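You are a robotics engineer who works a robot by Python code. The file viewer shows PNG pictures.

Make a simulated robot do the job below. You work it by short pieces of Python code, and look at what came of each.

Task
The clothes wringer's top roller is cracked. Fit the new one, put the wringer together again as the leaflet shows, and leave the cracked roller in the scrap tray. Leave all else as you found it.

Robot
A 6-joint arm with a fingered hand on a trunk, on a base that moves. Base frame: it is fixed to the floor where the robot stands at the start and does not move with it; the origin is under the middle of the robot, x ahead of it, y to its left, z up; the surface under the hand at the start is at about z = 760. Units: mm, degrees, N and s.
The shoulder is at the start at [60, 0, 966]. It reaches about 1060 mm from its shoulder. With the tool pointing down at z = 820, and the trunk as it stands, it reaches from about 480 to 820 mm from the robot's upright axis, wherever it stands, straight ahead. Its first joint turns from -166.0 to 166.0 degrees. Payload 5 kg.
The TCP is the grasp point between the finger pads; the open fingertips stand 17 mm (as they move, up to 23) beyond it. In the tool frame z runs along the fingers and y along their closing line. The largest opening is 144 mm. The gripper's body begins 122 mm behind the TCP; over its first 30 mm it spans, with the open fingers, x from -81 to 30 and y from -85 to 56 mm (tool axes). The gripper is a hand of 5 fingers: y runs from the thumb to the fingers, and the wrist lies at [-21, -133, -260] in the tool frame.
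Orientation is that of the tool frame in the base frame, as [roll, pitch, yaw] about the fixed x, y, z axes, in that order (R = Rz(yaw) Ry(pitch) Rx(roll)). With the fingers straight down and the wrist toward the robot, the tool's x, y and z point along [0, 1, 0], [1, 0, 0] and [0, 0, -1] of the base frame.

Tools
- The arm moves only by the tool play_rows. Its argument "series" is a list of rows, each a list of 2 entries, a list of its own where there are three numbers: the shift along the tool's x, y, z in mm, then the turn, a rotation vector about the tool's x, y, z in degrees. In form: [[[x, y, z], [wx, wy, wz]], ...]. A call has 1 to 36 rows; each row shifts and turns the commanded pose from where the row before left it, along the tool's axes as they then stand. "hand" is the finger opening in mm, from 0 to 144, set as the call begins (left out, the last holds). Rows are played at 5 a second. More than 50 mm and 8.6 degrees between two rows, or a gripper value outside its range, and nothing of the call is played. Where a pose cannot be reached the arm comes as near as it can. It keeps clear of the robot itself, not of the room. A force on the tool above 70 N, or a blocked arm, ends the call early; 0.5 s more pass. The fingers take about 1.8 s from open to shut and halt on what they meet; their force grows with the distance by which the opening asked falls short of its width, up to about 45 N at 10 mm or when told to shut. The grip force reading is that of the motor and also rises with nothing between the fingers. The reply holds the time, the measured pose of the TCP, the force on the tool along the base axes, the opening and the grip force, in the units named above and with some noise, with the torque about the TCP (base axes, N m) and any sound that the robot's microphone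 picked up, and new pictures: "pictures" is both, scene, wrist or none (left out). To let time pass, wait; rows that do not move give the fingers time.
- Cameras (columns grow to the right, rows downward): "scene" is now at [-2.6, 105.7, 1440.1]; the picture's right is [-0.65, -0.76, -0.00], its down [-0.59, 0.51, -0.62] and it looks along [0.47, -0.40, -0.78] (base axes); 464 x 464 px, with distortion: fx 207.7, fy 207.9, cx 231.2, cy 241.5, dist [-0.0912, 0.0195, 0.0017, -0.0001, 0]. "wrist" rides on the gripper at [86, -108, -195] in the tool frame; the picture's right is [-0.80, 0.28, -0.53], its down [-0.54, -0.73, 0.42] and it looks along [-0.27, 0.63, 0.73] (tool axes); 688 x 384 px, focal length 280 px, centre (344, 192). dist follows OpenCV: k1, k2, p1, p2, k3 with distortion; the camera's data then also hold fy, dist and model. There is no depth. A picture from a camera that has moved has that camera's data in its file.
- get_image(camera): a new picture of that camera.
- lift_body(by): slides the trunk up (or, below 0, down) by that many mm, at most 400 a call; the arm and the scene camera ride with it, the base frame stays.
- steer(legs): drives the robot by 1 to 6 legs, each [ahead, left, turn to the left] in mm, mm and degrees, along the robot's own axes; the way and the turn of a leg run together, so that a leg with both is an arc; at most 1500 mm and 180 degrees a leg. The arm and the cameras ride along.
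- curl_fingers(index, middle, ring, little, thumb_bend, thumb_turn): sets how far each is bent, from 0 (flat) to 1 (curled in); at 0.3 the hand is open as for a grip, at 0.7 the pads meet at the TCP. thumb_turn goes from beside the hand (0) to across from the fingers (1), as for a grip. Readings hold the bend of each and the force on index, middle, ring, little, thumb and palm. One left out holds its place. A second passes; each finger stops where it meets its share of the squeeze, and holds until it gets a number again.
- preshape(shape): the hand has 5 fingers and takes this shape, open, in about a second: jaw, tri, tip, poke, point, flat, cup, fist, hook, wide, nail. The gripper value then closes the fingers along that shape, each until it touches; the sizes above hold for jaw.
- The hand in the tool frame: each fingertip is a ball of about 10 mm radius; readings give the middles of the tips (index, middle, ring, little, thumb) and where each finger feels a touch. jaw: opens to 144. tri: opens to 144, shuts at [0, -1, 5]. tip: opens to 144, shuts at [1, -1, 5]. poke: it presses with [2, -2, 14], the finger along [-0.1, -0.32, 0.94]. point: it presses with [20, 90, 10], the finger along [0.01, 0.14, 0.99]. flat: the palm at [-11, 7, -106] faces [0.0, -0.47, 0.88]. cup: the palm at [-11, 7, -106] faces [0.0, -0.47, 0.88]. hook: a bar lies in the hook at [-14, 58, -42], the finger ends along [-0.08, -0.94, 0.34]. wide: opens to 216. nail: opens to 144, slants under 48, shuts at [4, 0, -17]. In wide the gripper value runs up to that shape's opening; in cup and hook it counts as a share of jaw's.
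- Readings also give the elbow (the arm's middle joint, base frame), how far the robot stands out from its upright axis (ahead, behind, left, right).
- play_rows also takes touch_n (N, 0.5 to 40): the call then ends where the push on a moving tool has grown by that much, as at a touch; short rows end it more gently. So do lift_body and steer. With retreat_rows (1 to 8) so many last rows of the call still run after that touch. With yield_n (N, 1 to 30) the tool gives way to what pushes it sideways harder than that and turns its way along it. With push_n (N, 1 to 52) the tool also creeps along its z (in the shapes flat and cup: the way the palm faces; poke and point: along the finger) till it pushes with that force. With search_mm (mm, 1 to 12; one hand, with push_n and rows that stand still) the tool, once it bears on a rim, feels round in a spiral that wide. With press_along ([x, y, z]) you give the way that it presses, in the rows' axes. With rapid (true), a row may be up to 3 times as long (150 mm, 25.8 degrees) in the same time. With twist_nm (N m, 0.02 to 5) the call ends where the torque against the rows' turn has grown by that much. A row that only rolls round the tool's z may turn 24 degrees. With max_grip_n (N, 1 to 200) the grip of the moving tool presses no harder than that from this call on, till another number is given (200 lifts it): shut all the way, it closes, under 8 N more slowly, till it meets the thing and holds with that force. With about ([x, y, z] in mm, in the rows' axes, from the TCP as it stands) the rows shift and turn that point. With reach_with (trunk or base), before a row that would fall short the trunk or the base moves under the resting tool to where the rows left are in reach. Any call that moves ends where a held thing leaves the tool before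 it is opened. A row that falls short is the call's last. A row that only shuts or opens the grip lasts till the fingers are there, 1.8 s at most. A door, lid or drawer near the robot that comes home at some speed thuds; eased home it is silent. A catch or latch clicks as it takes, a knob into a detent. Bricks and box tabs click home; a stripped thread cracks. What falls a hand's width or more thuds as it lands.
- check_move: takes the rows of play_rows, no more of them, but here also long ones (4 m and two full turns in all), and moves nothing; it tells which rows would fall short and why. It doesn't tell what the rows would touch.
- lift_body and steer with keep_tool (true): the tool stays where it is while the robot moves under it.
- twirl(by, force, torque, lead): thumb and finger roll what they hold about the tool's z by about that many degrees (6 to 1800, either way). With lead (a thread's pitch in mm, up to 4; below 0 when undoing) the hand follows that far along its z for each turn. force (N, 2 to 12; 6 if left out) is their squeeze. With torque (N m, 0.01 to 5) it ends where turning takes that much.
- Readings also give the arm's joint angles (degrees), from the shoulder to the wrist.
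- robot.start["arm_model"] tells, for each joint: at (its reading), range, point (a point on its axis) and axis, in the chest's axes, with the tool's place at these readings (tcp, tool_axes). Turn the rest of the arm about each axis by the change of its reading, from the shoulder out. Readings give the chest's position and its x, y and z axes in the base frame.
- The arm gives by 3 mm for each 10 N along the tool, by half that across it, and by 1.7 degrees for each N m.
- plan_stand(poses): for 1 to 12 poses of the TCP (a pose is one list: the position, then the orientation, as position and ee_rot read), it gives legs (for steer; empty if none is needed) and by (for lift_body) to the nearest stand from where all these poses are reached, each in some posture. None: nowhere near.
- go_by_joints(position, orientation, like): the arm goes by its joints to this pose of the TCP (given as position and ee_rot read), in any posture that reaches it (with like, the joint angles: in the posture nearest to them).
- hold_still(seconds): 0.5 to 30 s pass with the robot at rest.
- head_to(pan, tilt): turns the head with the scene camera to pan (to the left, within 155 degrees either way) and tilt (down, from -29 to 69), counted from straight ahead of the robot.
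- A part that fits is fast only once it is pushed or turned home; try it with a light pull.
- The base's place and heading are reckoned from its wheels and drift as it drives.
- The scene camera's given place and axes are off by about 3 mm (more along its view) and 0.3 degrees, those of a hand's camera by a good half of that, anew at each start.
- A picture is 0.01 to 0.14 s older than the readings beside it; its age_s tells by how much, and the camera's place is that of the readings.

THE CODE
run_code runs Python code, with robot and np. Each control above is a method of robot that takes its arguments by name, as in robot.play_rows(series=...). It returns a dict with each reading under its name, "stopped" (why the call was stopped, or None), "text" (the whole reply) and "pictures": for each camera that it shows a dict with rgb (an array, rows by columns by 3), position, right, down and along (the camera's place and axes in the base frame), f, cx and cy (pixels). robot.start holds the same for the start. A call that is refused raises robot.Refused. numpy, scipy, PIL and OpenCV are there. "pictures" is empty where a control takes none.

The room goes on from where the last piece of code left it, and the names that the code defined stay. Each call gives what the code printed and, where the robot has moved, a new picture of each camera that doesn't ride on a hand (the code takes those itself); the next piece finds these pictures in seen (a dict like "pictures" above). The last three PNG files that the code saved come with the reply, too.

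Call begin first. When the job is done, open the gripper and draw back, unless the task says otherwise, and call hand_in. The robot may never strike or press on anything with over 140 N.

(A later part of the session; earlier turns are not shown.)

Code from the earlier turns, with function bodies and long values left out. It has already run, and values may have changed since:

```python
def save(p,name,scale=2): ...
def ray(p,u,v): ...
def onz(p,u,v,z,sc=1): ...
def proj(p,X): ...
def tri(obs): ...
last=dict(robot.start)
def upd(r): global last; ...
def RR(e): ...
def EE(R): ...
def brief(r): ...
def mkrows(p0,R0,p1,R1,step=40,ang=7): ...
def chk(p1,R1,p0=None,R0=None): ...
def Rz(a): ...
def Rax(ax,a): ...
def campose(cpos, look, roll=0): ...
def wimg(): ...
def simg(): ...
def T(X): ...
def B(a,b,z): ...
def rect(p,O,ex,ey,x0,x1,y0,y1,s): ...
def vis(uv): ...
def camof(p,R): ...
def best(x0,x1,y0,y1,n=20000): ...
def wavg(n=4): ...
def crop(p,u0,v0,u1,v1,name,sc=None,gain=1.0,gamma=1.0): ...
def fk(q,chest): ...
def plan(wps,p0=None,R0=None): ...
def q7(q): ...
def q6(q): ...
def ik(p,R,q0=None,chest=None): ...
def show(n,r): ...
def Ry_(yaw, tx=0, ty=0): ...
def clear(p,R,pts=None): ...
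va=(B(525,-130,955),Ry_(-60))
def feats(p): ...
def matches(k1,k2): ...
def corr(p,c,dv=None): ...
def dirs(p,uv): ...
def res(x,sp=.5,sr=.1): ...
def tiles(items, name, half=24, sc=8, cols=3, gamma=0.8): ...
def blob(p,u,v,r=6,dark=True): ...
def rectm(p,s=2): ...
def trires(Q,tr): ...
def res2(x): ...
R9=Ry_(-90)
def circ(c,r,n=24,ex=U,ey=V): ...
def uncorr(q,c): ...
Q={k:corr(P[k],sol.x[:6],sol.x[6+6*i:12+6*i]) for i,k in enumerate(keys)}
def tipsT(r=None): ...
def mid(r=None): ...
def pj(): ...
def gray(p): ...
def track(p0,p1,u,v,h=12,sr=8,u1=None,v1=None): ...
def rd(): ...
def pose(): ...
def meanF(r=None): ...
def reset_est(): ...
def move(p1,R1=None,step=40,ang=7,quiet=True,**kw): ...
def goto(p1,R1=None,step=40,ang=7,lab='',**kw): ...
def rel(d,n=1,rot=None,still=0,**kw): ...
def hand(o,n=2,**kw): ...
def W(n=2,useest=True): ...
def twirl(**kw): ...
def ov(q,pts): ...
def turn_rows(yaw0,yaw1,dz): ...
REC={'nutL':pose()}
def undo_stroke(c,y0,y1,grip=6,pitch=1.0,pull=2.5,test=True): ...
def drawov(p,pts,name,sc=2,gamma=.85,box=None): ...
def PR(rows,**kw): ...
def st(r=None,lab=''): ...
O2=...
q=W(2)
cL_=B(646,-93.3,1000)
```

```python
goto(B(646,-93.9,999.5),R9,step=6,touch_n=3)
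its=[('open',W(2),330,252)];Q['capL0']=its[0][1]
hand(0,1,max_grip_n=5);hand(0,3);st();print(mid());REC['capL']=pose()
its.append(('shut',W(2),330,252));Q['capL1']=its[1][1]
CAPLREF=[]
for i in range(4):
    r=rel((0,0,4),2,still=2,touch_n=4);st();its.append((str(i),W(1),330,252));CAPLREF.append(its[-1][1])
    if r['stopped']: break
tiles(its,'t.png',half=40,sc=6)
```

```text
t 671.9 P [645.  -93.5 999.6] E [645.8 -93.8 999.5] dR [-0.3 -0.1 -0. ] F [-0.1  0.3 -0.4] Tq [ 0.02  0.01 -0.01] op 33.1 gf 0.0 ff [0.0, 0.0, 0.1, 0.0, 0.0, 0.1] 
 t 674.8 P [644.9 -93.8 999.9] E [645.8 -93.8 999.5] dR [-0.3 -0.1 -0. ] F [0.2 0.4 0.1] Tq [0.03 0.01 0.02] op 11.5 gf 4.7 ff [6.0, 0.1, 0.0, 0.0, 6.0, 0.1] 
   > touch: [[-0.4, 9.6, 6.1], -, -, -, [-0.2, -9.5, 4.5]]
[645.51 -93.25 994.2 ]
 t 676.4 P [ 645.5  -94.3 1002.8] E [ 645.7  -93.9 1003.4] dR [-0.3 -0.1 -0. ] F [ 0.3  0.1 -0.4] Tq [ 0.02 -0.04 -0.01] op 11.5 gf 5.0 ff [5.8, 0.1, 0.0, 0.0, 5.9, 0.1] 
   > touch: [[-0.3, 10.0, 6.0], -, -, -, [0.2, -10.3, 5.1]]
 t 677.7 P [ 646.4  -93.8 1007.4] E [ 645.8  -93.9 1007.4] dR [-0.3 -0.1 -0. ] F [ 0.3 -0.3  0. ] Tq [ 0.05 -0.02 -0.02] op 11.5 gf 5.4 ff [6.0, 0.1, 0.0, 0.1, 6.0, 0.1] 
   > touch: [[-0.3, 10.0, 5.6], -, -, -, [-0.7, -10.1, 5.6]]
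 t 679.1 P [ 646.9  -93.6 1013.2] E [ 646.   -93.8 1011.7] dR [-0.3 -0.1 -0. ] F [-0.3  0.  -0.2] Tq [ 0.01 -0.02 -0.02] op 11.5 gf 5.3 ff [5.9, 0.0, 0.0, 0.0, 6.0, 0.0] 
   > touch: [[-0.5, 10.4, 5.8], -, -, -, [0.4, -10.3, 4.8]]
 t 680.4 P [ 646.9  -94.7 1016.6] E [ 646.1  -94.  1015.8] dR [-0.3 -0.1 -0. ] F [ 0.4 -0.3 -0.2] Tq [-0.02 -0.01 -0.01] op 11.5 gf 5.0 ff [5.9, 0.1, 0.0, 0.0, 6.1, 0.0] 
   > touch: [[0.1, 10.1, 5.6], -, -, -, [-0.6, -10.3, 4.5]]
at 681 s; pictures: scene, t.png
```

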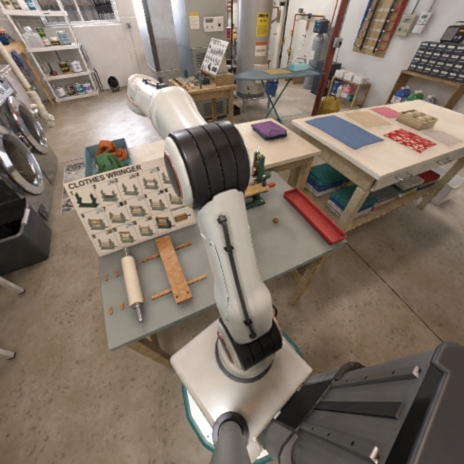

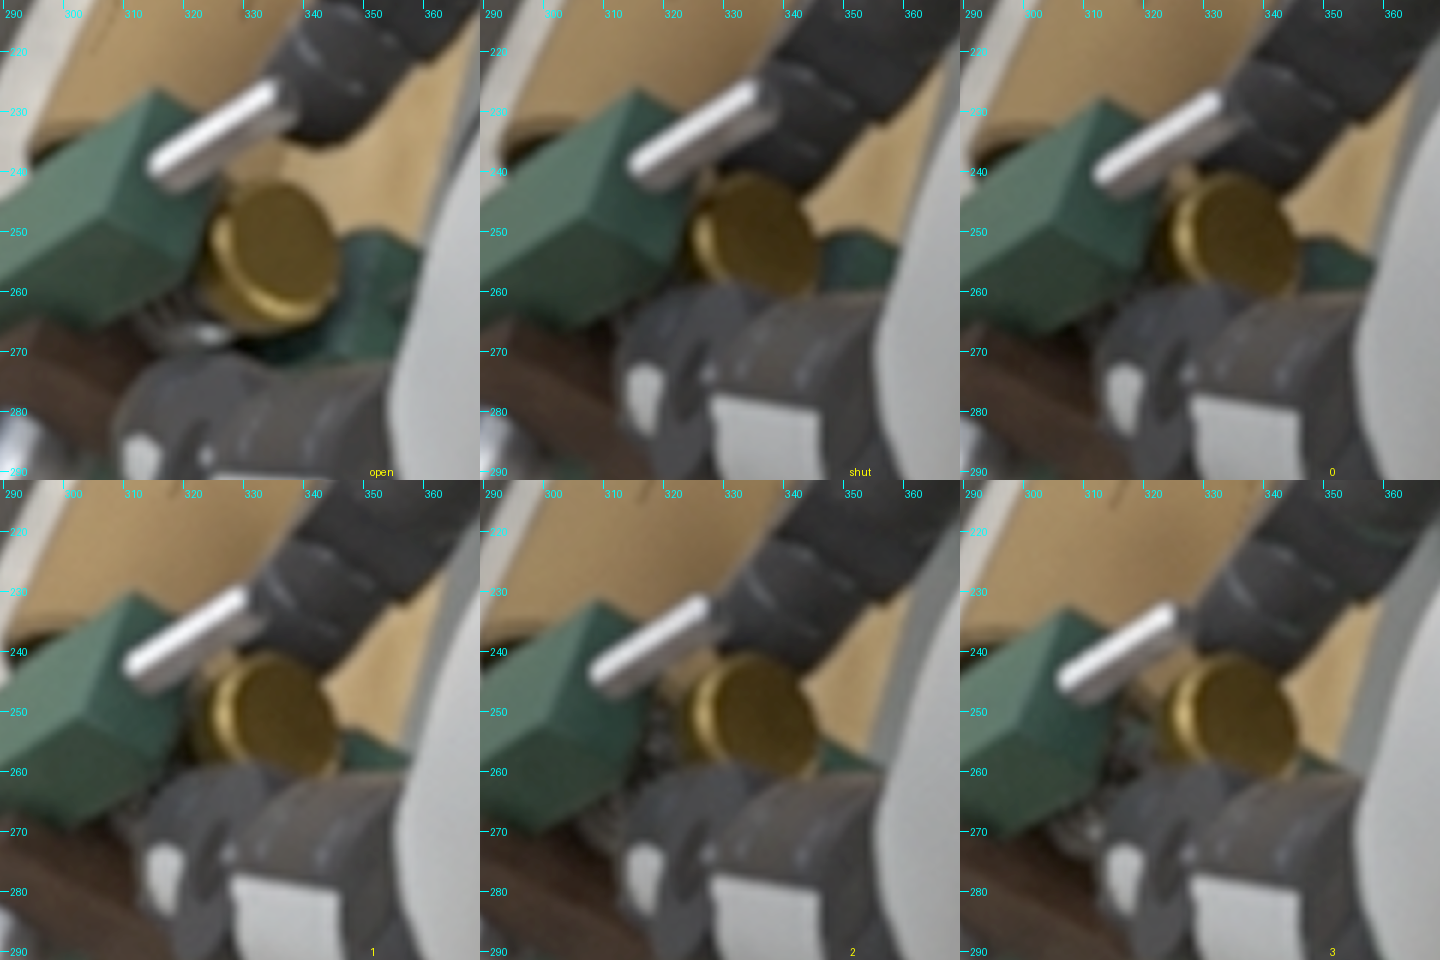

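```python
rel((0,0,25),4);CAPLREF.append(W(1));rel((0,0,35),3)
move(B(525,-60,1075),Ry_(-70));goto(*va);Q['a5']=W(3)
drawov(Q['a5'],[],'a.png',sc=8,box=(170,60,300,180))
R30=Ry_(-30)
move(B(500,30,900),Ry_(-70));move(B(516,55,850),R30);goto(B(516,55,805),R30)
q=W(2)
stick=[B(a,b,766) for a in(510,522) for b in np.arange(26,100,6)]
drawov(q,stick+[B(516,55,766)],'b.png',sc=7,box=(250,190,400,320))
```

```text
t 687.3 P [ 525.4 -129.4  954.8] E [ 525.1 -129.9  954.9] dR [ 0.  -0.1 30. ] F [-0.5 -0.6  0.5] Tq [-0.04 -0.02  0.02] op 11.4 gf 4.8 ff [5.8, 0.0, 0.0, 0.0, 6.0, 0.1] 
   > touch: [[0.3, 9.4, 6.8], -, -, -, [0.3, -9.5, 5.0]]
 t 693.3 P [517.2  55.4 805. ] E [516.3  55.1 805. ] dR [ 0.  -0.2 60. ] F [ 0.2  0.3 -0.2] Tq [0.01 0.   0.  ] op 11.4 gf 4.5 ff [5.8, 0.1, 0.0, 0.0, 5.9, 0.1] 
   > touch: [[0.6, 9.9, 5.8], -, -, -, [0.5, -9.8, 5.2]]
at 694 s; pictures: scene, a.png, b.png
```

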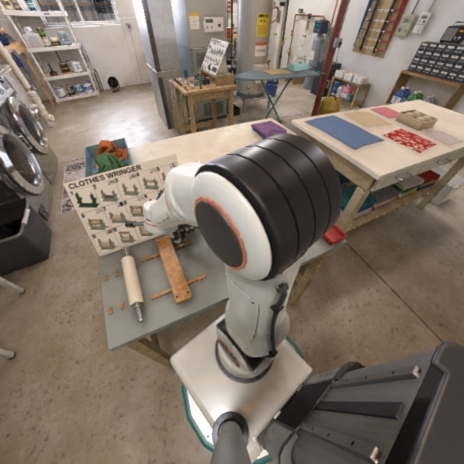

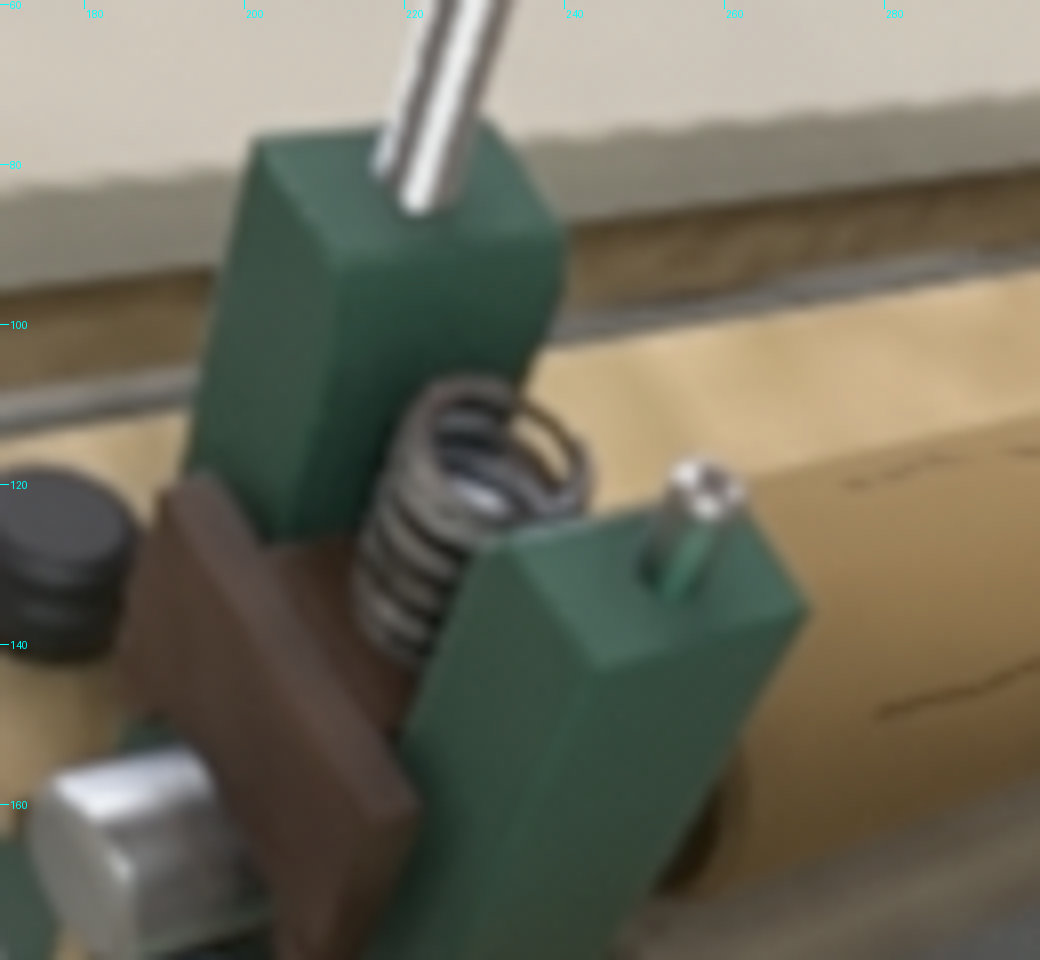

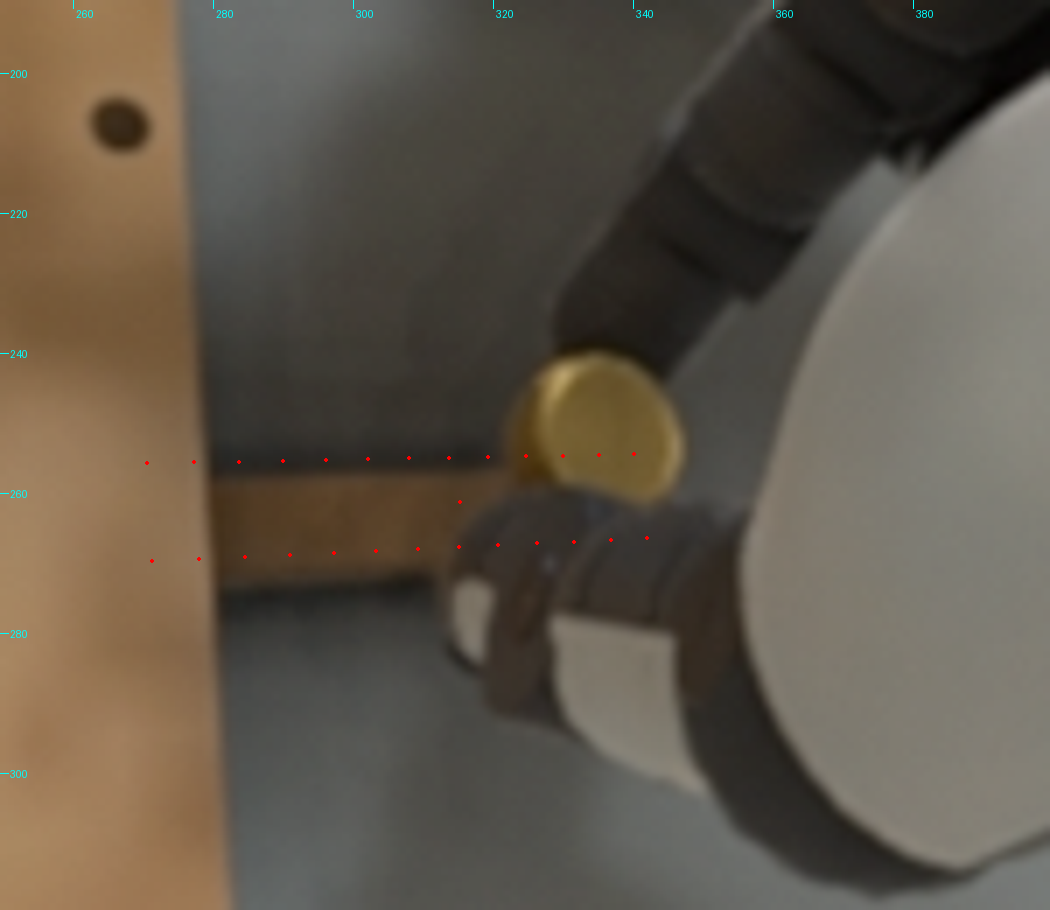

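```python
print(T(onz(q,300,257.3,766)),T(onz(q,300,272.5,766)))
goto(B(513.3,55,792),R30)
r=rel((0,0,-17),22,touch_n=1.5);st(r)
q=W(2)
drawov(q,[B(a,b,766) for a in(506.5,520.5) for b in np.arange(26,100,6)],'b.png',sc=8,box=(280,200,390,300))
```

```text
[519.99  70.29 766.  ] [506.31  71.61 766.  ]
 t 694.6 P [513.3  55.  791.9] E [513.3  55.  792. ] dR [-0.2  0.3 60.1] F [-0.6 -0.4  0.1] Tq [-0.02 -0.01  0.01] op 11.4 gf 5.1 ff [5.8, 0.0, 0.0, 0.0, 5.9, 0.0] 
   > touch: [[0.4, 9.8, 5.4], -, -, -, [-0.3, -9.4, 4.7]]
 t 698.2 P [513.7  55.1 782.6] E [513.3  55.  782. ] dR [-0.1  0.2 60. ] F [-0.3  0.8  2. ] Tq [ 0.01 -0.03  0.02] op 11.4 gf 5.0 ff [6.1, 0.0, 0.0, 0.0, 6.3, 0.1] STOP stopped in row 16: the force on the tool changed by as much 
   > touch: [[0.2, 10.6, 5.9], -, -, -, [0.2, -10.5, 5.5]]
at 699 s; pictures: scene, b.png
```

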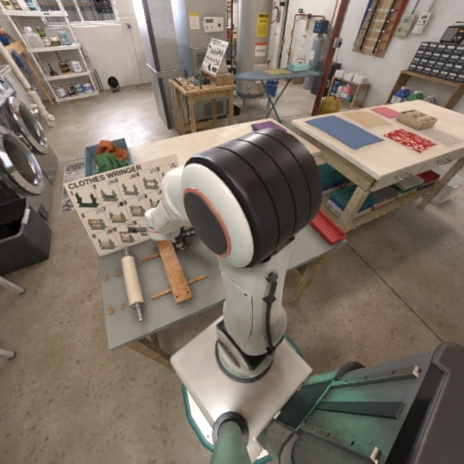

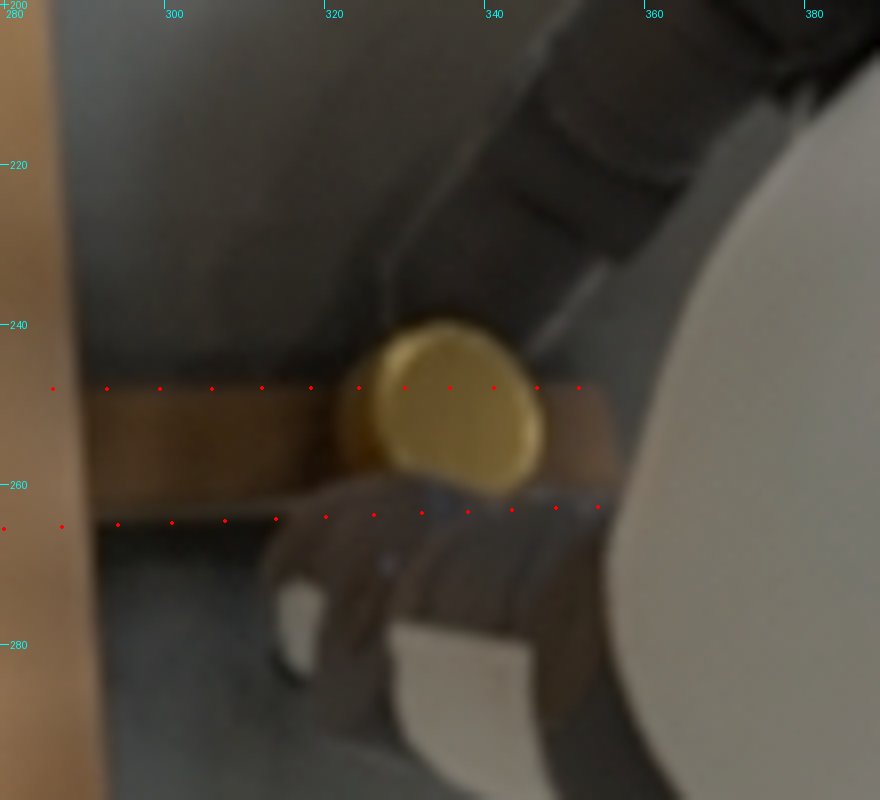

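```python
REC['capLpark']=pose();Q['capLp0']=q
its=[('held',q,332,252)]
hand(0,2,max_grip_n=2);st()
hand(26,1);st();its.append(('26',W(1),332,252))
hand(36,1);st();its.append(('36',W(2),332,252));Q['capLp1']=its[-1][1]
rel((0,0,25),4);its.append(('up',W(2),325,256));Q['capLp2']=its[-1][1]
tiles(its,'t.png',half=30,sc=6,cols=4,gamma=.65)
```

```text
t 699.6 P [513.6  55.  782.4] E [513.3  55.  782. ] dR [-0.2  0.3 60. ] F [ 0.3 -0.1  0.7] Tq [-0.01  0.02  0.  ] op 12.5 gf 2.3 ff [3.2, 0.0, 0.1, 0.1, 3.6, 0.0] 
   > touch: [[-0.2, 10.3, 5.7], -, -, -, [-0.2, -10.7, 5.0]]
 t 701.1 P [513.7  55.  782.2] E [513.3  55.  782. ] dR [-0.2  0.3 60. ] F [-0.1  0.1  0. ] Tq [ 0.   -0.01  0.  ] op 25.7 gf 0.0 ff [0.0, 0.1, 0.0, 0.0, 0.1, 0.0] 
 t 702.2 P [513.7  55.  782.3] E [513.3  55.  782. ] dR [-0.2  0.3 60. ] F [-0.   0.3 -0.1] Tq [ 0.02 -0.03 -0.02] op 34.1 gf 0.1 ff [0.0, 0.0, 0.1, 0.0, 0.1, 0.1]
at 705 s; pictures: scene, t.png
```

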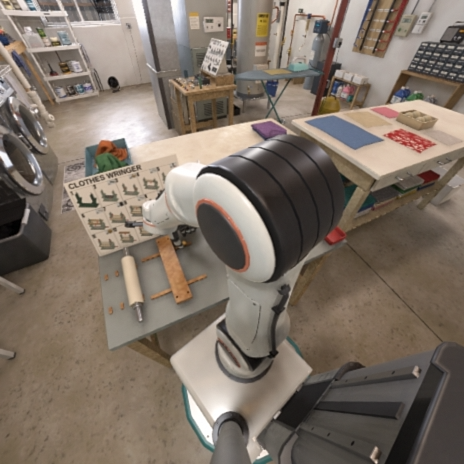

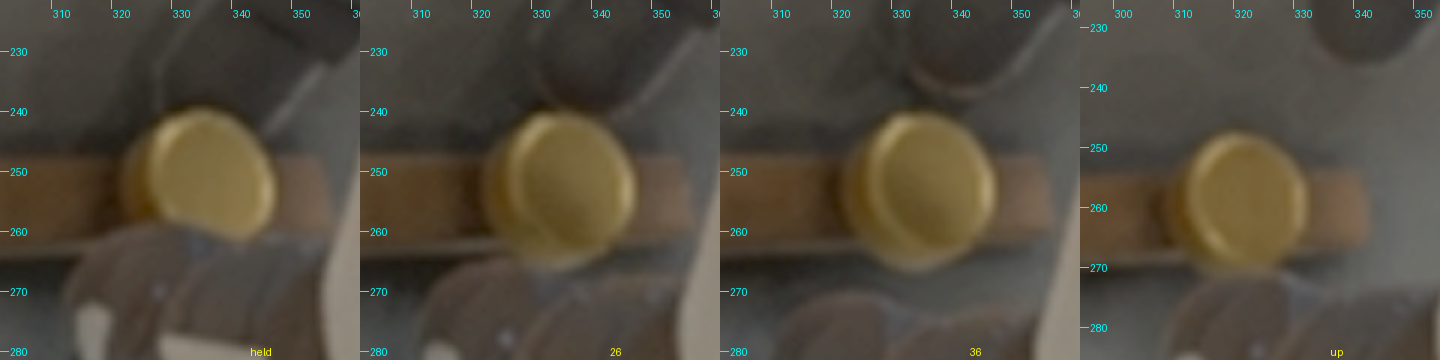

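```python
move(B(510,40,900),Ry_(-60));move(B(500,-60,1075),R9);move(B(640,-340,1075),R9);goto(B(647,-353,1060),R9)
goto(B(647,-353,1025),R9,step=8,touch_n=3)
q=W(2);cR_=B(647,-352.5,1000)
tiles([('capR',q,325,255,proj(q,np.r_[[cR_],circ(cR_,10)]))],'t.png',half=45,sc=9)
```

```text
t 711.8 P [ 647.3 -353.2 1060.6] E [ 647.1 -353.1 1060.2] dR [-0.2 -0.1  0.2] F [-0.3  0.3 -0.2] Tq [-0.02 -0.01  0.01] op 34.2 gf 0.0 ff [0.0, 0.0, 0.0, 0.0, 0.0, 0.0] 
 t 713.7 P [ 647.8 -352.  1025.4] E [ 647.2 -352.8 1025.1] dR [-0.2 -0.1  0.2] F [ 0.  -0.1 -0.4] Tq [ 0.01 -0.04  0.  ] op 34.2 gf 0.1 ff [0.1, 0.0, 0.0, 0.0, 0.1, 0.0]
at 714 s; pictures: scene, t.png
```

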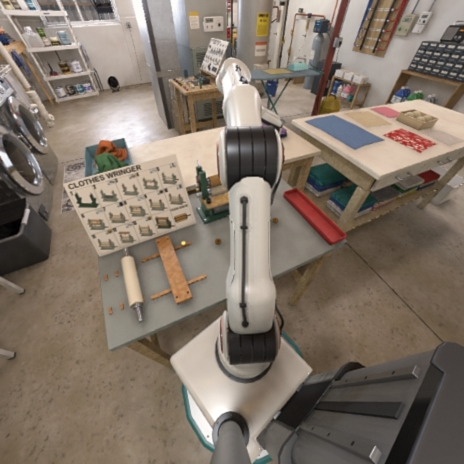

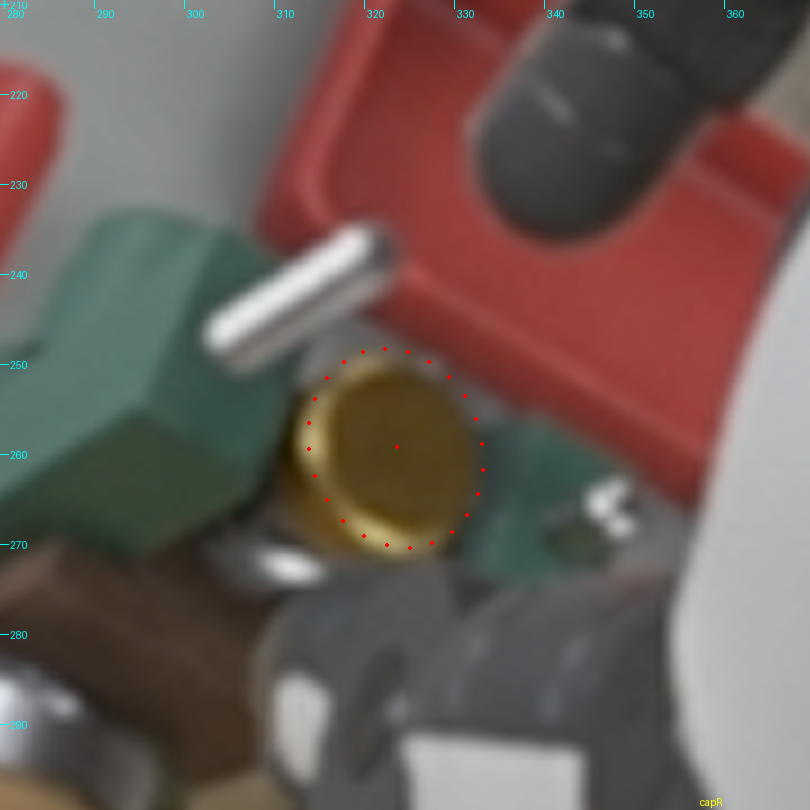

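```python
goto(B(647.2,-353,999.5),R9,step=6,touch_n=3)
its=[('open',W(2),330,252)];Q['capR0']=its[0][1]
hand(0,1,max_grip_n=5);hand(0,3);st();print(mid());REC['capR']=pose()
its.append(('shut',W(2),330,252));Q['capR1']=its[1][1]
CAPRREF=[]
for i in range(4):
    r=rel((0,0,4),2,still=2,touch_n=4);its.append((str(i),W(1),330,252));CAPRREF.append(its[-1][1])
    if r['stopped']: break
st()
tiles(its,'t.png',half=40,sc=6)
if not r['stopped'] and last['finger forces'][0]>2:
    rel((0,0,25),4);CAPRREF.append(W(1));rel((0,0,35),3)
    move(B(520,-300,1075),R9);move(B(500,60,950),Ry_(-70));move(B(513,192,860),R30);goto(B(513,192,800),R30)
    q=W(2)
    drawov(q,[B(a,b,767) for a in(506,520) for b in np.arange(156,232,6)],'b.png',sc=7,box=(250,190,400,320))
```

```text
t 715.6 P [ 648.  -353.6 1000.8] E [ 647.4 -353.1  999.8] dR [-0.2 -0.1  0.2] F [-1.2 -0.3  0. ] Tq [0. 0. 0.] op 34.2 gf 0.0 ff [0.0, 0.1, 0.0, 0.1, 0.1, 0.0] 
 t 718.5 P [ 646.9 -353.8 1002.1] E [ 647.4 -353.1  999.8] dR [-0.2 -0.1  0.2] F [ 0.6 -0.1  0.7] Tq [-0.02  0.03  0.02] op 9.7 gf 4.8 ff [6.9, 0.0, 0.0, 0.0, 6.6, 0.1] 
   > touch: [[-1.2, 10.1, 7.2], -, -, -, [-2.2, -10.1, 5.4]]
[ 647.37 -352.29  996.5 ]
 t 724.6 P [ 647.9 -352.4 1015.4] E [ 647.5 -353.1 1015.9] dR [-0.2 -0.1  0.2] F [-0.   0.2  0.1] Tq [ 0.03 -0.01  0.01] op 9.6 gf 4.9 ff [6.2, 0.1, 0.0, 0.0, 6.3, 0.0] 
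   > touch: [[-0.4, 9.9, 6.2], -, -, -, [-1.4, -10.1, 5.1]]
 t 734.9 P [513.5 193.8 800.9] E [513.1 192.4 800.2] dR [-0.1  0.  60.1] F [-0.4  0.1 -0.9] Tq [ 0.07 -0.04 -0.01] op 9.6 gf 4.5 ff [6.2, 0.0, 0.0, 0.1, 6.1, 0.1] 
   > touch: [[-1.5, 9.6, 6.2], -, -, -, [-1.7, -10.0, 5.6]]
at 736 s; pictures: scene, t.png, b.png
```

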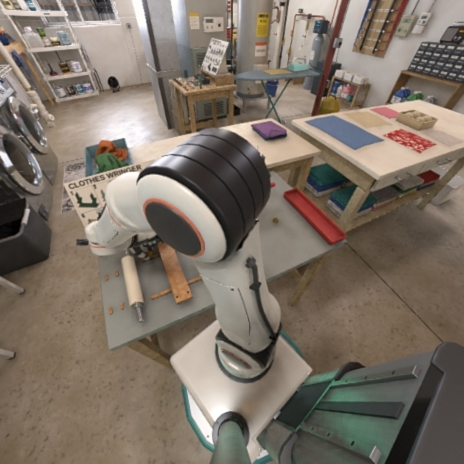

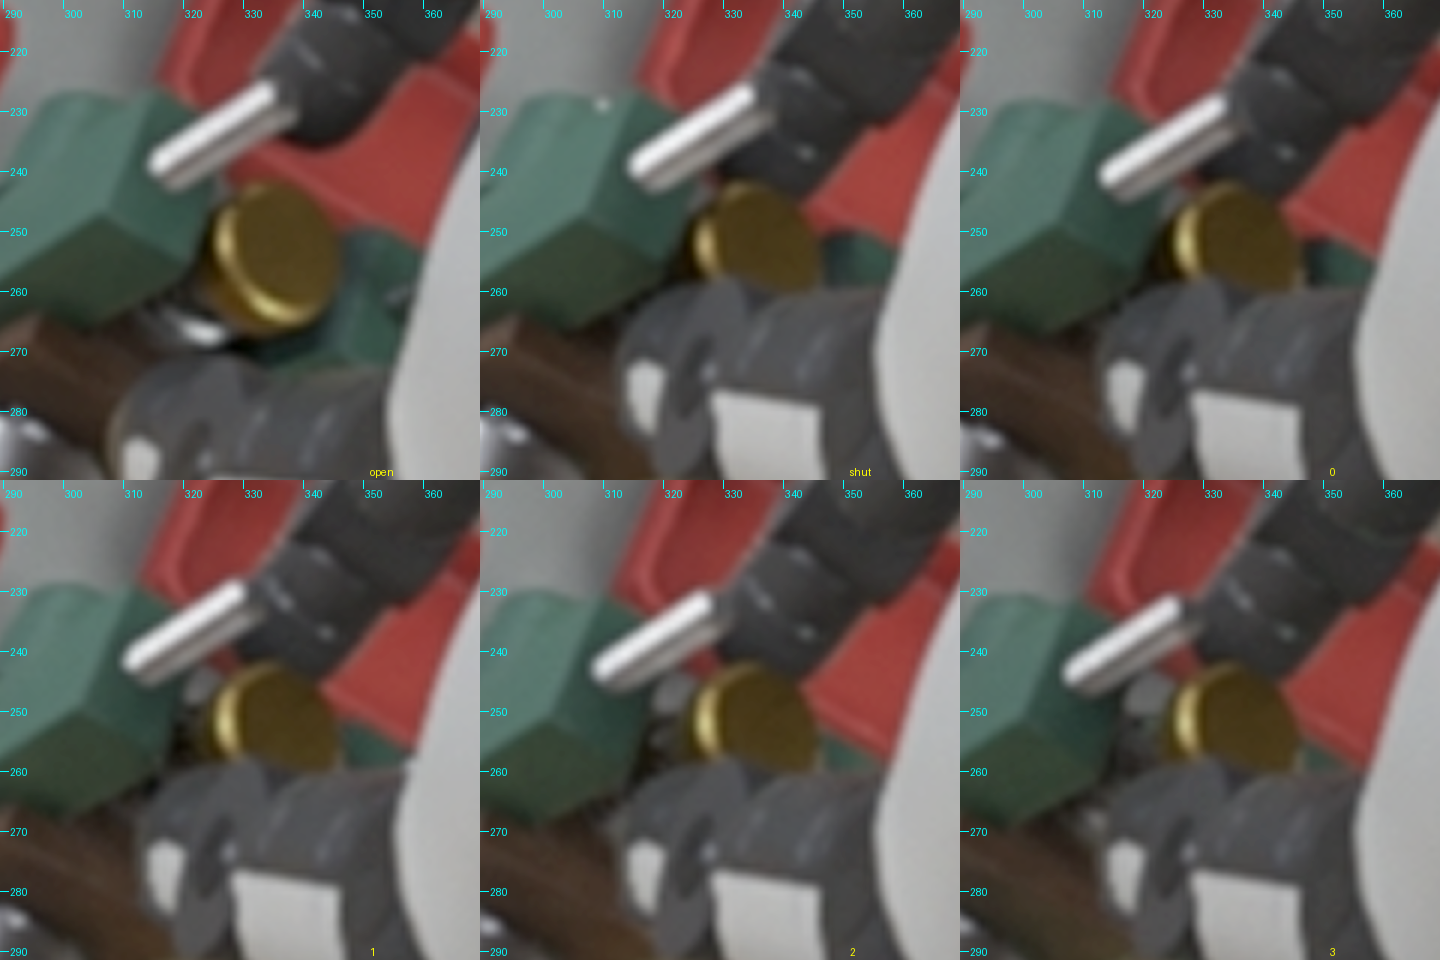

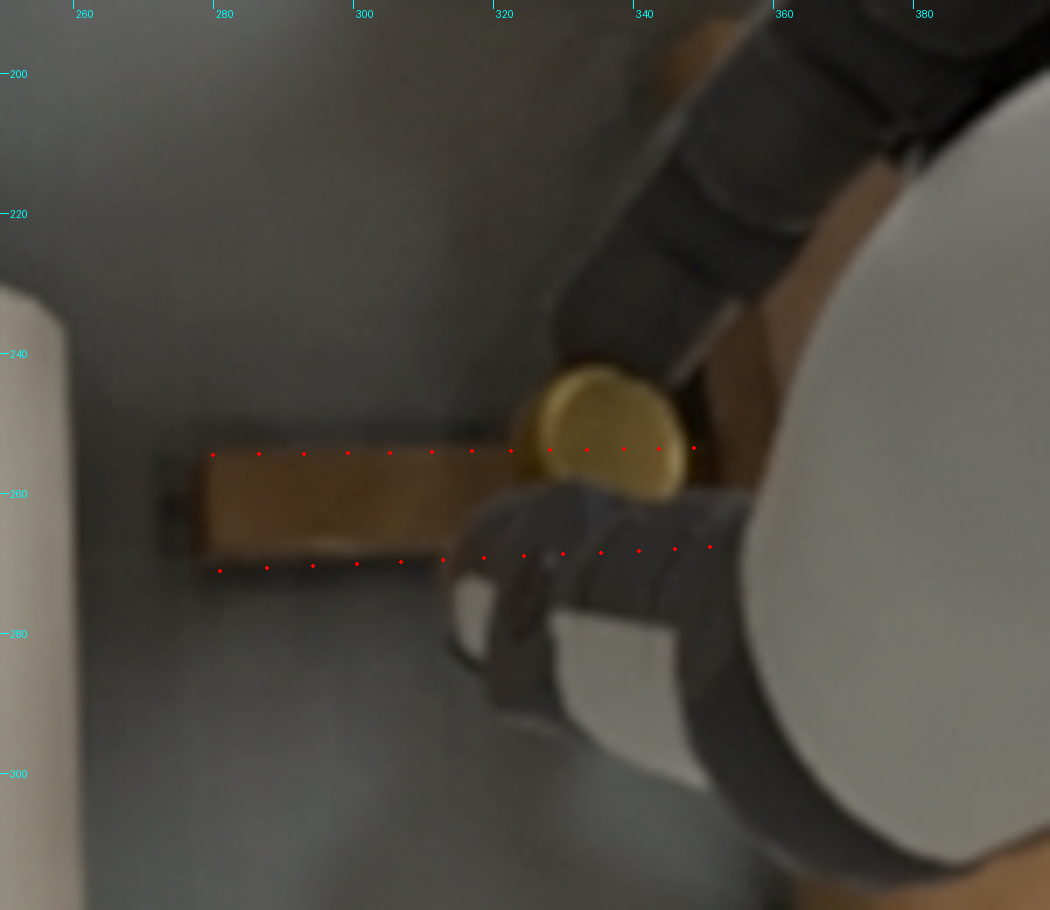

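```python
goto(B(514.7,197,792),R30)
r=rel((0,0,-14),18,touch_n=1.5);st(r)
q=W(2)
REC['capRpark']=pose();Q['capRp0']=q
its=[('held',q,332,252)]
if r['stopped'] and abs(T(pose()[0])[2]-782.5)<2:
    hand(0,2,max_grip_n=2)
    hand(26,1);its.append(('26',W(1),332,252))
    hand(36,1);st();its.append(('36',W(2),332,252));Q['capRp1']=its[-1][1]
    rel((0,0,25),4);its.append(('up',W(2),325,256));Q['capRp2']=its[-1][1]
tiles(its,'t.png',half=30,sc=6,cols=4,gamma=.65)
```

```text
t 736.2 P [514.8 197.2 790.8] E [514.7 197.  791.8] dR [-0. -0. 60.] F [-1.   1.  -0.8] Tq [-0.01  0.02  0.01] op 9.6 gf 5.3 ff [6.1, 0.0, 0.0, 0.0, 6.1, 0.0] 
   > touch: [[-1.0, 9.4, 6.2], -, -, -, [-1.7, -10.2, 5.2]]
 t 739.2 P [516.1 197.7 783.8] E [514.7 197.  783.8] dR [-0.1 -0.1 60. ] F [ 0.5  0.1 -0.1] Tq [ 0.03 -0.02  0.02] op 9.5 gf 4.9 ff [6.2, 0.0, 0.0, 0.1, 6.3, 0.0] STOP stopped in row 12: the force on the tool changed by as much 
   > touch: [[-2.0, 9.8, 6.1], -, -, -, [-2.2, -9.9, 4.9]]
 t 743.2 P [516.1 197.7 783.8] E [514.7 197.  783.8] dR [-0.1 -0.1 60. ] F [-0.2  0.  -0.5] Tq [ 0.    0.03 -0.01] op 36.4 gf 0.1 ff [0.1, 0.1, 0.0, 0.1, 0.0, 0.0]
at 746 s; pictures: scene, t.png
```

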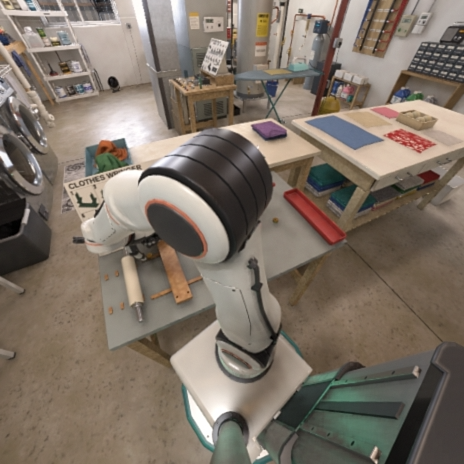

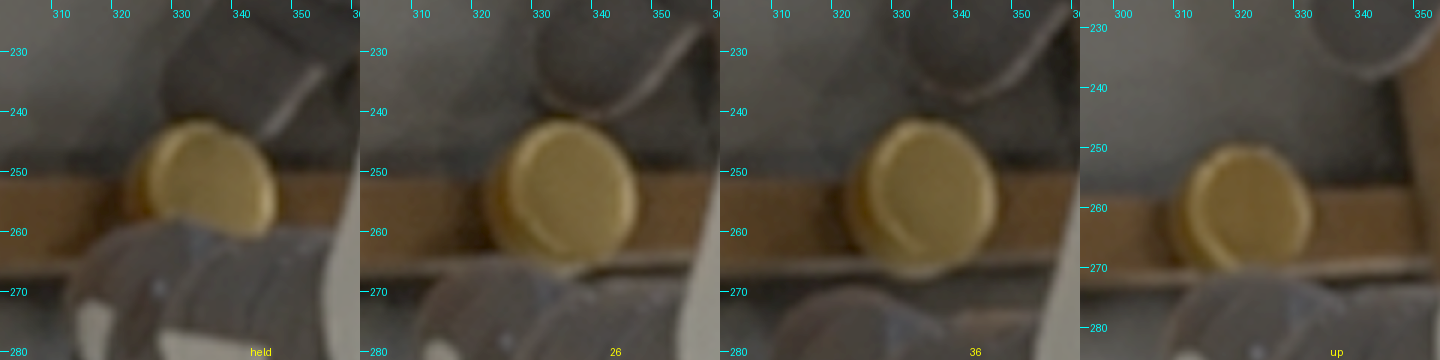

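```python
move(B(500,170,900),Ry_(-60));move(B(500,-30,1075),R9);goto(B(646,-93.8,1060),R9)
hand(32,1)
goto(B(646,-93.8,1015),R9,step=8,touch_n=3)
q=W(2);sL_=B(646,-93.3,990)
its=[('1015',q,325,255,proj(q,np.r_[[sL_],circ(sL_,8)]))]
goto(B(646,-93.8,989),R9,step=6,touch_n=3)
q=W(2);its.append(('989',q,330,255,proj(q,np.r_[[sL_],circ(sL_,8)])));Q['sprL0']=q
tiles(its,'t.png',half=36,sc=9,gamma=.65)
```

```text
t 751.6 P [ 646.3  -91.5 1059.8] E [ 646.1  -93.2 1059.9] dR [-0.  -0.3 -0.3] F [ 0.6 -0.3  0.1] Tq [-0.01 -0.02 -0.01] op 36.6 gf 0.1 ff [0.0, 0.1, 0.0, 0.1, 0.0, 0.1] 
 t 755.9 P [ 645.2  -93.4 1014.7] E [ 645.8  -93.7 1014.9] dR [-0.1 -0.1  0.1] F [0.3 0.3 0. ] Tq [ 0.01 -0.02  0.02] op 34.4 gf 0.0 ff [0.0, 0.0, 0.0, 0.1, 0.1, 0.0] 
 t 758.0 P [644.5 -93.4 989.7] E [645.7 -93.7 989.1] dR [-0.1 -0.2  0.1] F [-0.9 -0.5  0. ] Tq [0.   0.02 0.  ] op 34.4 gf 0.0 ff [0.0, 0.0, 0.0, 0.0, 0.0, 0.0]
at 759 s; pictures: scene, t.png
```

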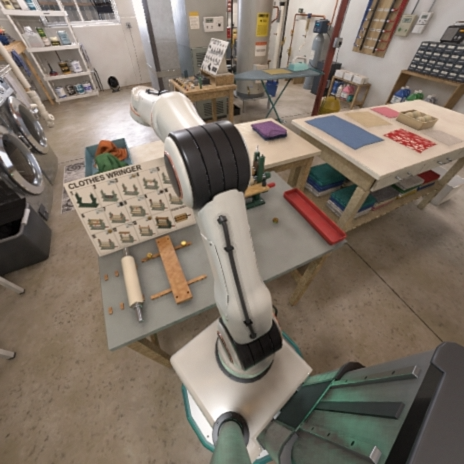

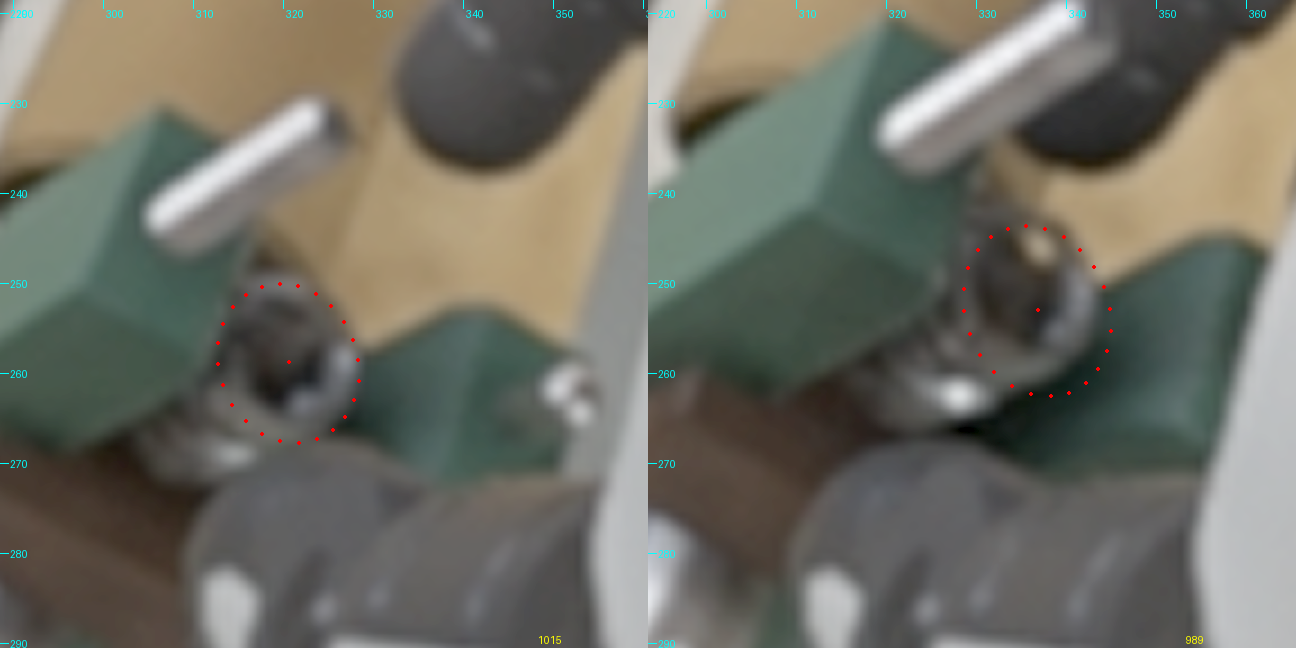

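```python
rel((1.5,-.7,0),1,still=1)
q=W(2);its=[('open',q,330,252)];Q['sprL0']=q
hand(0,1,max_grip_n=4);hand(0,3);st();print(mid());REC['sprL']=pose()
its.append(('shut',W(2),330,252));Q['sprL1']=its[1][1]
SPRLREF=[]
for i in range(4):
    r=rel((0,0,6),3,still=2,touch_n=4);st();its.append((str(i),W(1),330,252));SPRLREF.append(its[-1][1])
    if r['stopped']: break
tiles(its,'t.png',half=40,sc=6,gamma=.65)
```

```text
t 762.2 P [647.  -94.1 989.1] E [647.  -94.3 989.2] dR [-0.1 -0.1  0.1] F [0.1 0.3 0.7] Tq [-0.   -0.02 -0.03] op 13.5 gf 3.4 ff [4.1, 0.0, 0.1, 0.0, 4.0, 0.1] 
   > touch: [[-0.2, 8.3, 5.9], -, -, -, [0.0, -10.3, 4.1]]
[647.52 -92.86 984.1 ]
 t 764.0 P [646.6 -93.9 995.7] E [647.  -94.2 995.2] dR [-0.1 -0.2  0.1] F [-0.2 -0.4 -0.3] Tq [0.01 0.01 0.01] op 13.5 gf 3.9 ff [4.0, 0.0, 0.0, 0.0, 4.1, 0.0] 
   > touch: [[0.0, 8.1, 6.1], -, -, -, [-0.1, -10.2, 3.3]]
 t 765.5 P [ 646.2  -94.1 1000.6] E [ 646.9  -94.2 1001.1] dR [-0.1 -0.2  0.1] F [ 0.1 -0.1  0.2] Tq [0.01 0.01 0.01] op 13.5 gf 3.9 ff [4.0, 0.1, 0.0, 0.0, 3.9, 0.0] 
   > touch: [[0.2, 8.1, 6.6], -, -, -, [0.3, -9.5, 3.9]]
 t 767.0 P [ 646.1  -94.5 1006.5] E [ 646.8  -94.2 1007.1] dR [-0.1 -0.2  0.1] F [ 0.  -0.1 -0.1] Tq [-0.02 -0.03  0.02] op 13.9 gf 3.8 ff [3.9, 0.0, 0.0, 0.0, 4.0, 0.1] 
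   > touch: [[-0.4, 8.4, 6.1], -, -, -, [0.3, -8.8, 4.0]]
 t 768.5 P [ 646.9  -94.3 1013.5] E [ 646.8  -94.2 1013.1] dR [-0.1 -0.1  0.1] F [0.3 0.1 0.1] Tq [-0.01 -0.    0.04] op 15.2 gf 4.2 ff [3.6, 0.0, 0.0, 0.1, 3.7, 0.1] 
   > touch: [[-0.2, 7.9, 5.6], -, -, -, [0.5, -9.2, 4.4]]
at 769 s; pictures: scene, t.png
```

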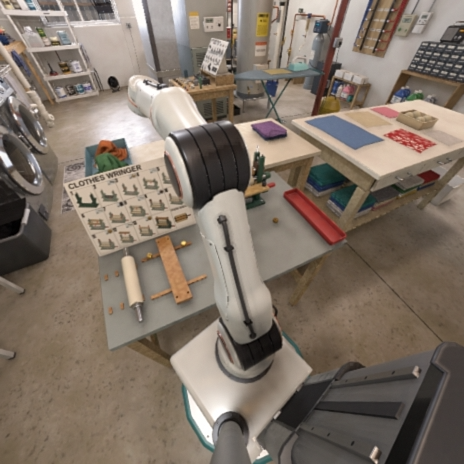

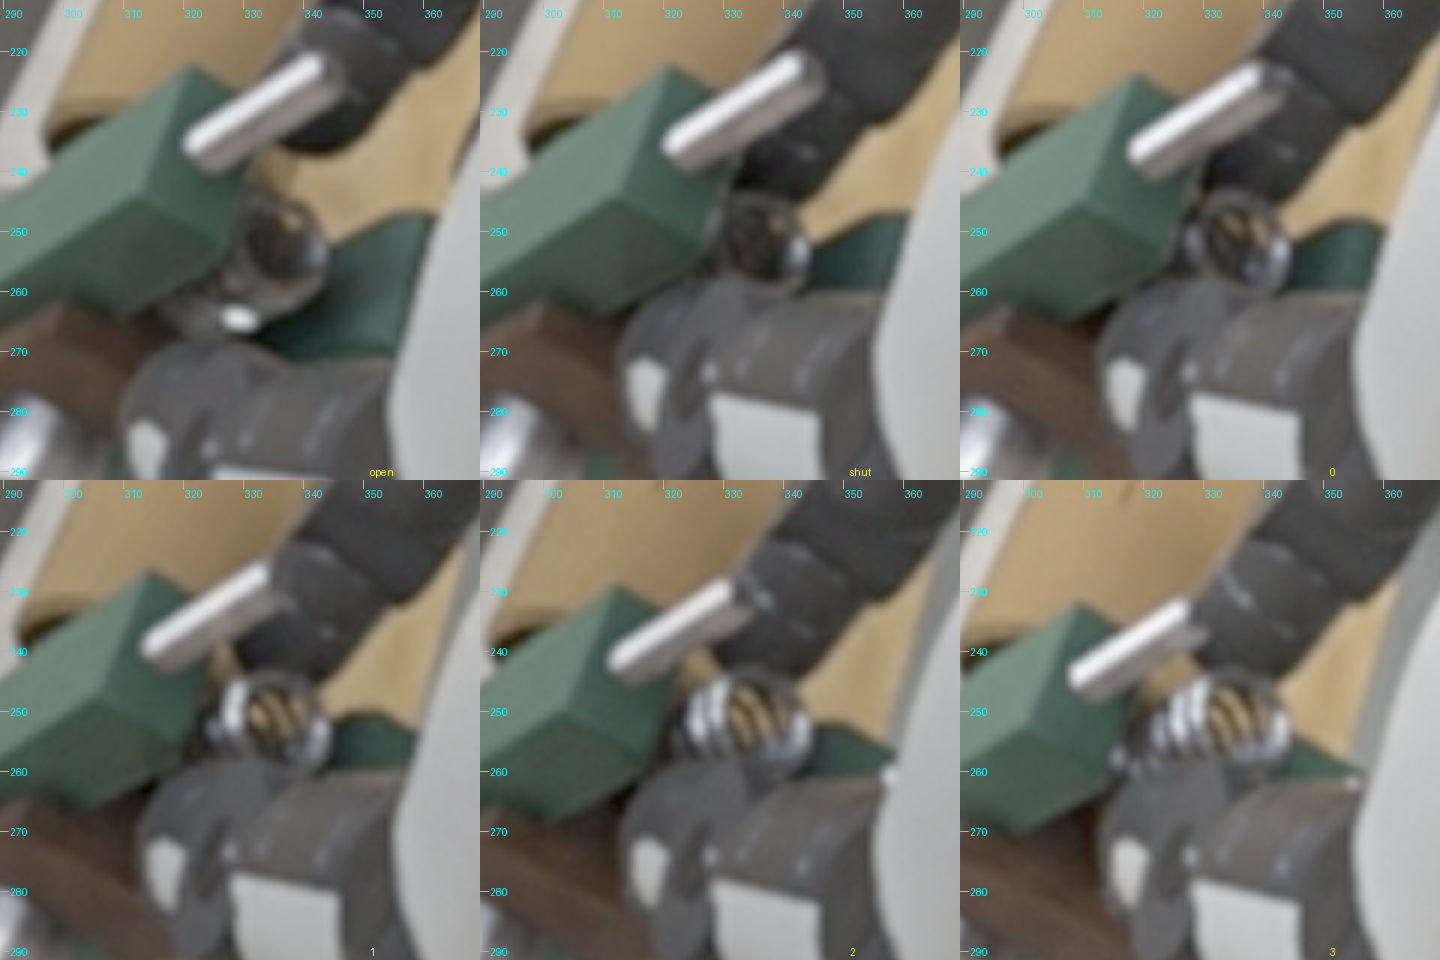

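```python
rel((0,0,20),4);SPRLREF.append(W(1));rel((0,0,45),3)
move(B(525,-100,1078),Ry_(-70));goto(*va);Q['a6']=W(3)
drawov(Q['a6'],[],'a.png',sc=8,box=(170,60,300,180))
move(B(470,-170,900),R9);goto(B(470,-170,800),R9)
its=[('above',W(2),330,252)]
r=rel((0,0,-21),28,touch_n=1.5);st(r)
its.append(('down',W(2),330,252))
tiles(its,'t.png',half=30,sc=9,gamma=.65)
```

```text
t 775.5 P [ 526.1 -130.   954.7] E [ 525.3 -130.   954.9] dR [ 0.1  0.  29.9] F [0.  0.2 0. ] Tq [ 0.01 -0.01  0.  ] op 14.9 gf 4.3 ff [3.6, 0.1, 0.0, 0.1, 3.7, 0.1] 
   > touch: [[0.1, 8.0, 5.6], -, -, -, [0.6, -9.8, 3.8]]
 t 779.9 P [ 471.  -169.6  799.2] E [ 470.2 -169.9  799.8] dR [0.1 0.1 0.1] F [-0.2 -0.1 -0.2] Tq [-0.06  0.03  0.01] op 14.9 gf 4.0 ff [3.6, 0.0, 0.1, 0.0, 3.6, 0.1] 
   > touch: [[0.2, 9.2, 6.3], -, -, -, [0.7, -9.0, 4.1]]
 t 786.4 P [ 471.3 -170.5  783.1] E [ 470.2 -169.9  783.1] dR [0.1 0.1 0.1] F [-0.5 -0.1  0.3] Tq [0.   0.06 0.02] op 16.2 gf 3.7 ff [3.6, 0.1, 0.0, 0.0, 3.7, 0.0] STOP stopped in row 27: the force on the tool changed by as much 
   > touch: [[-1.2, 9.1, 5.0], -, -, -, [1.7, -7.7, 4.4]]
at 787 s; pictures: scene, a.png, t.png
```

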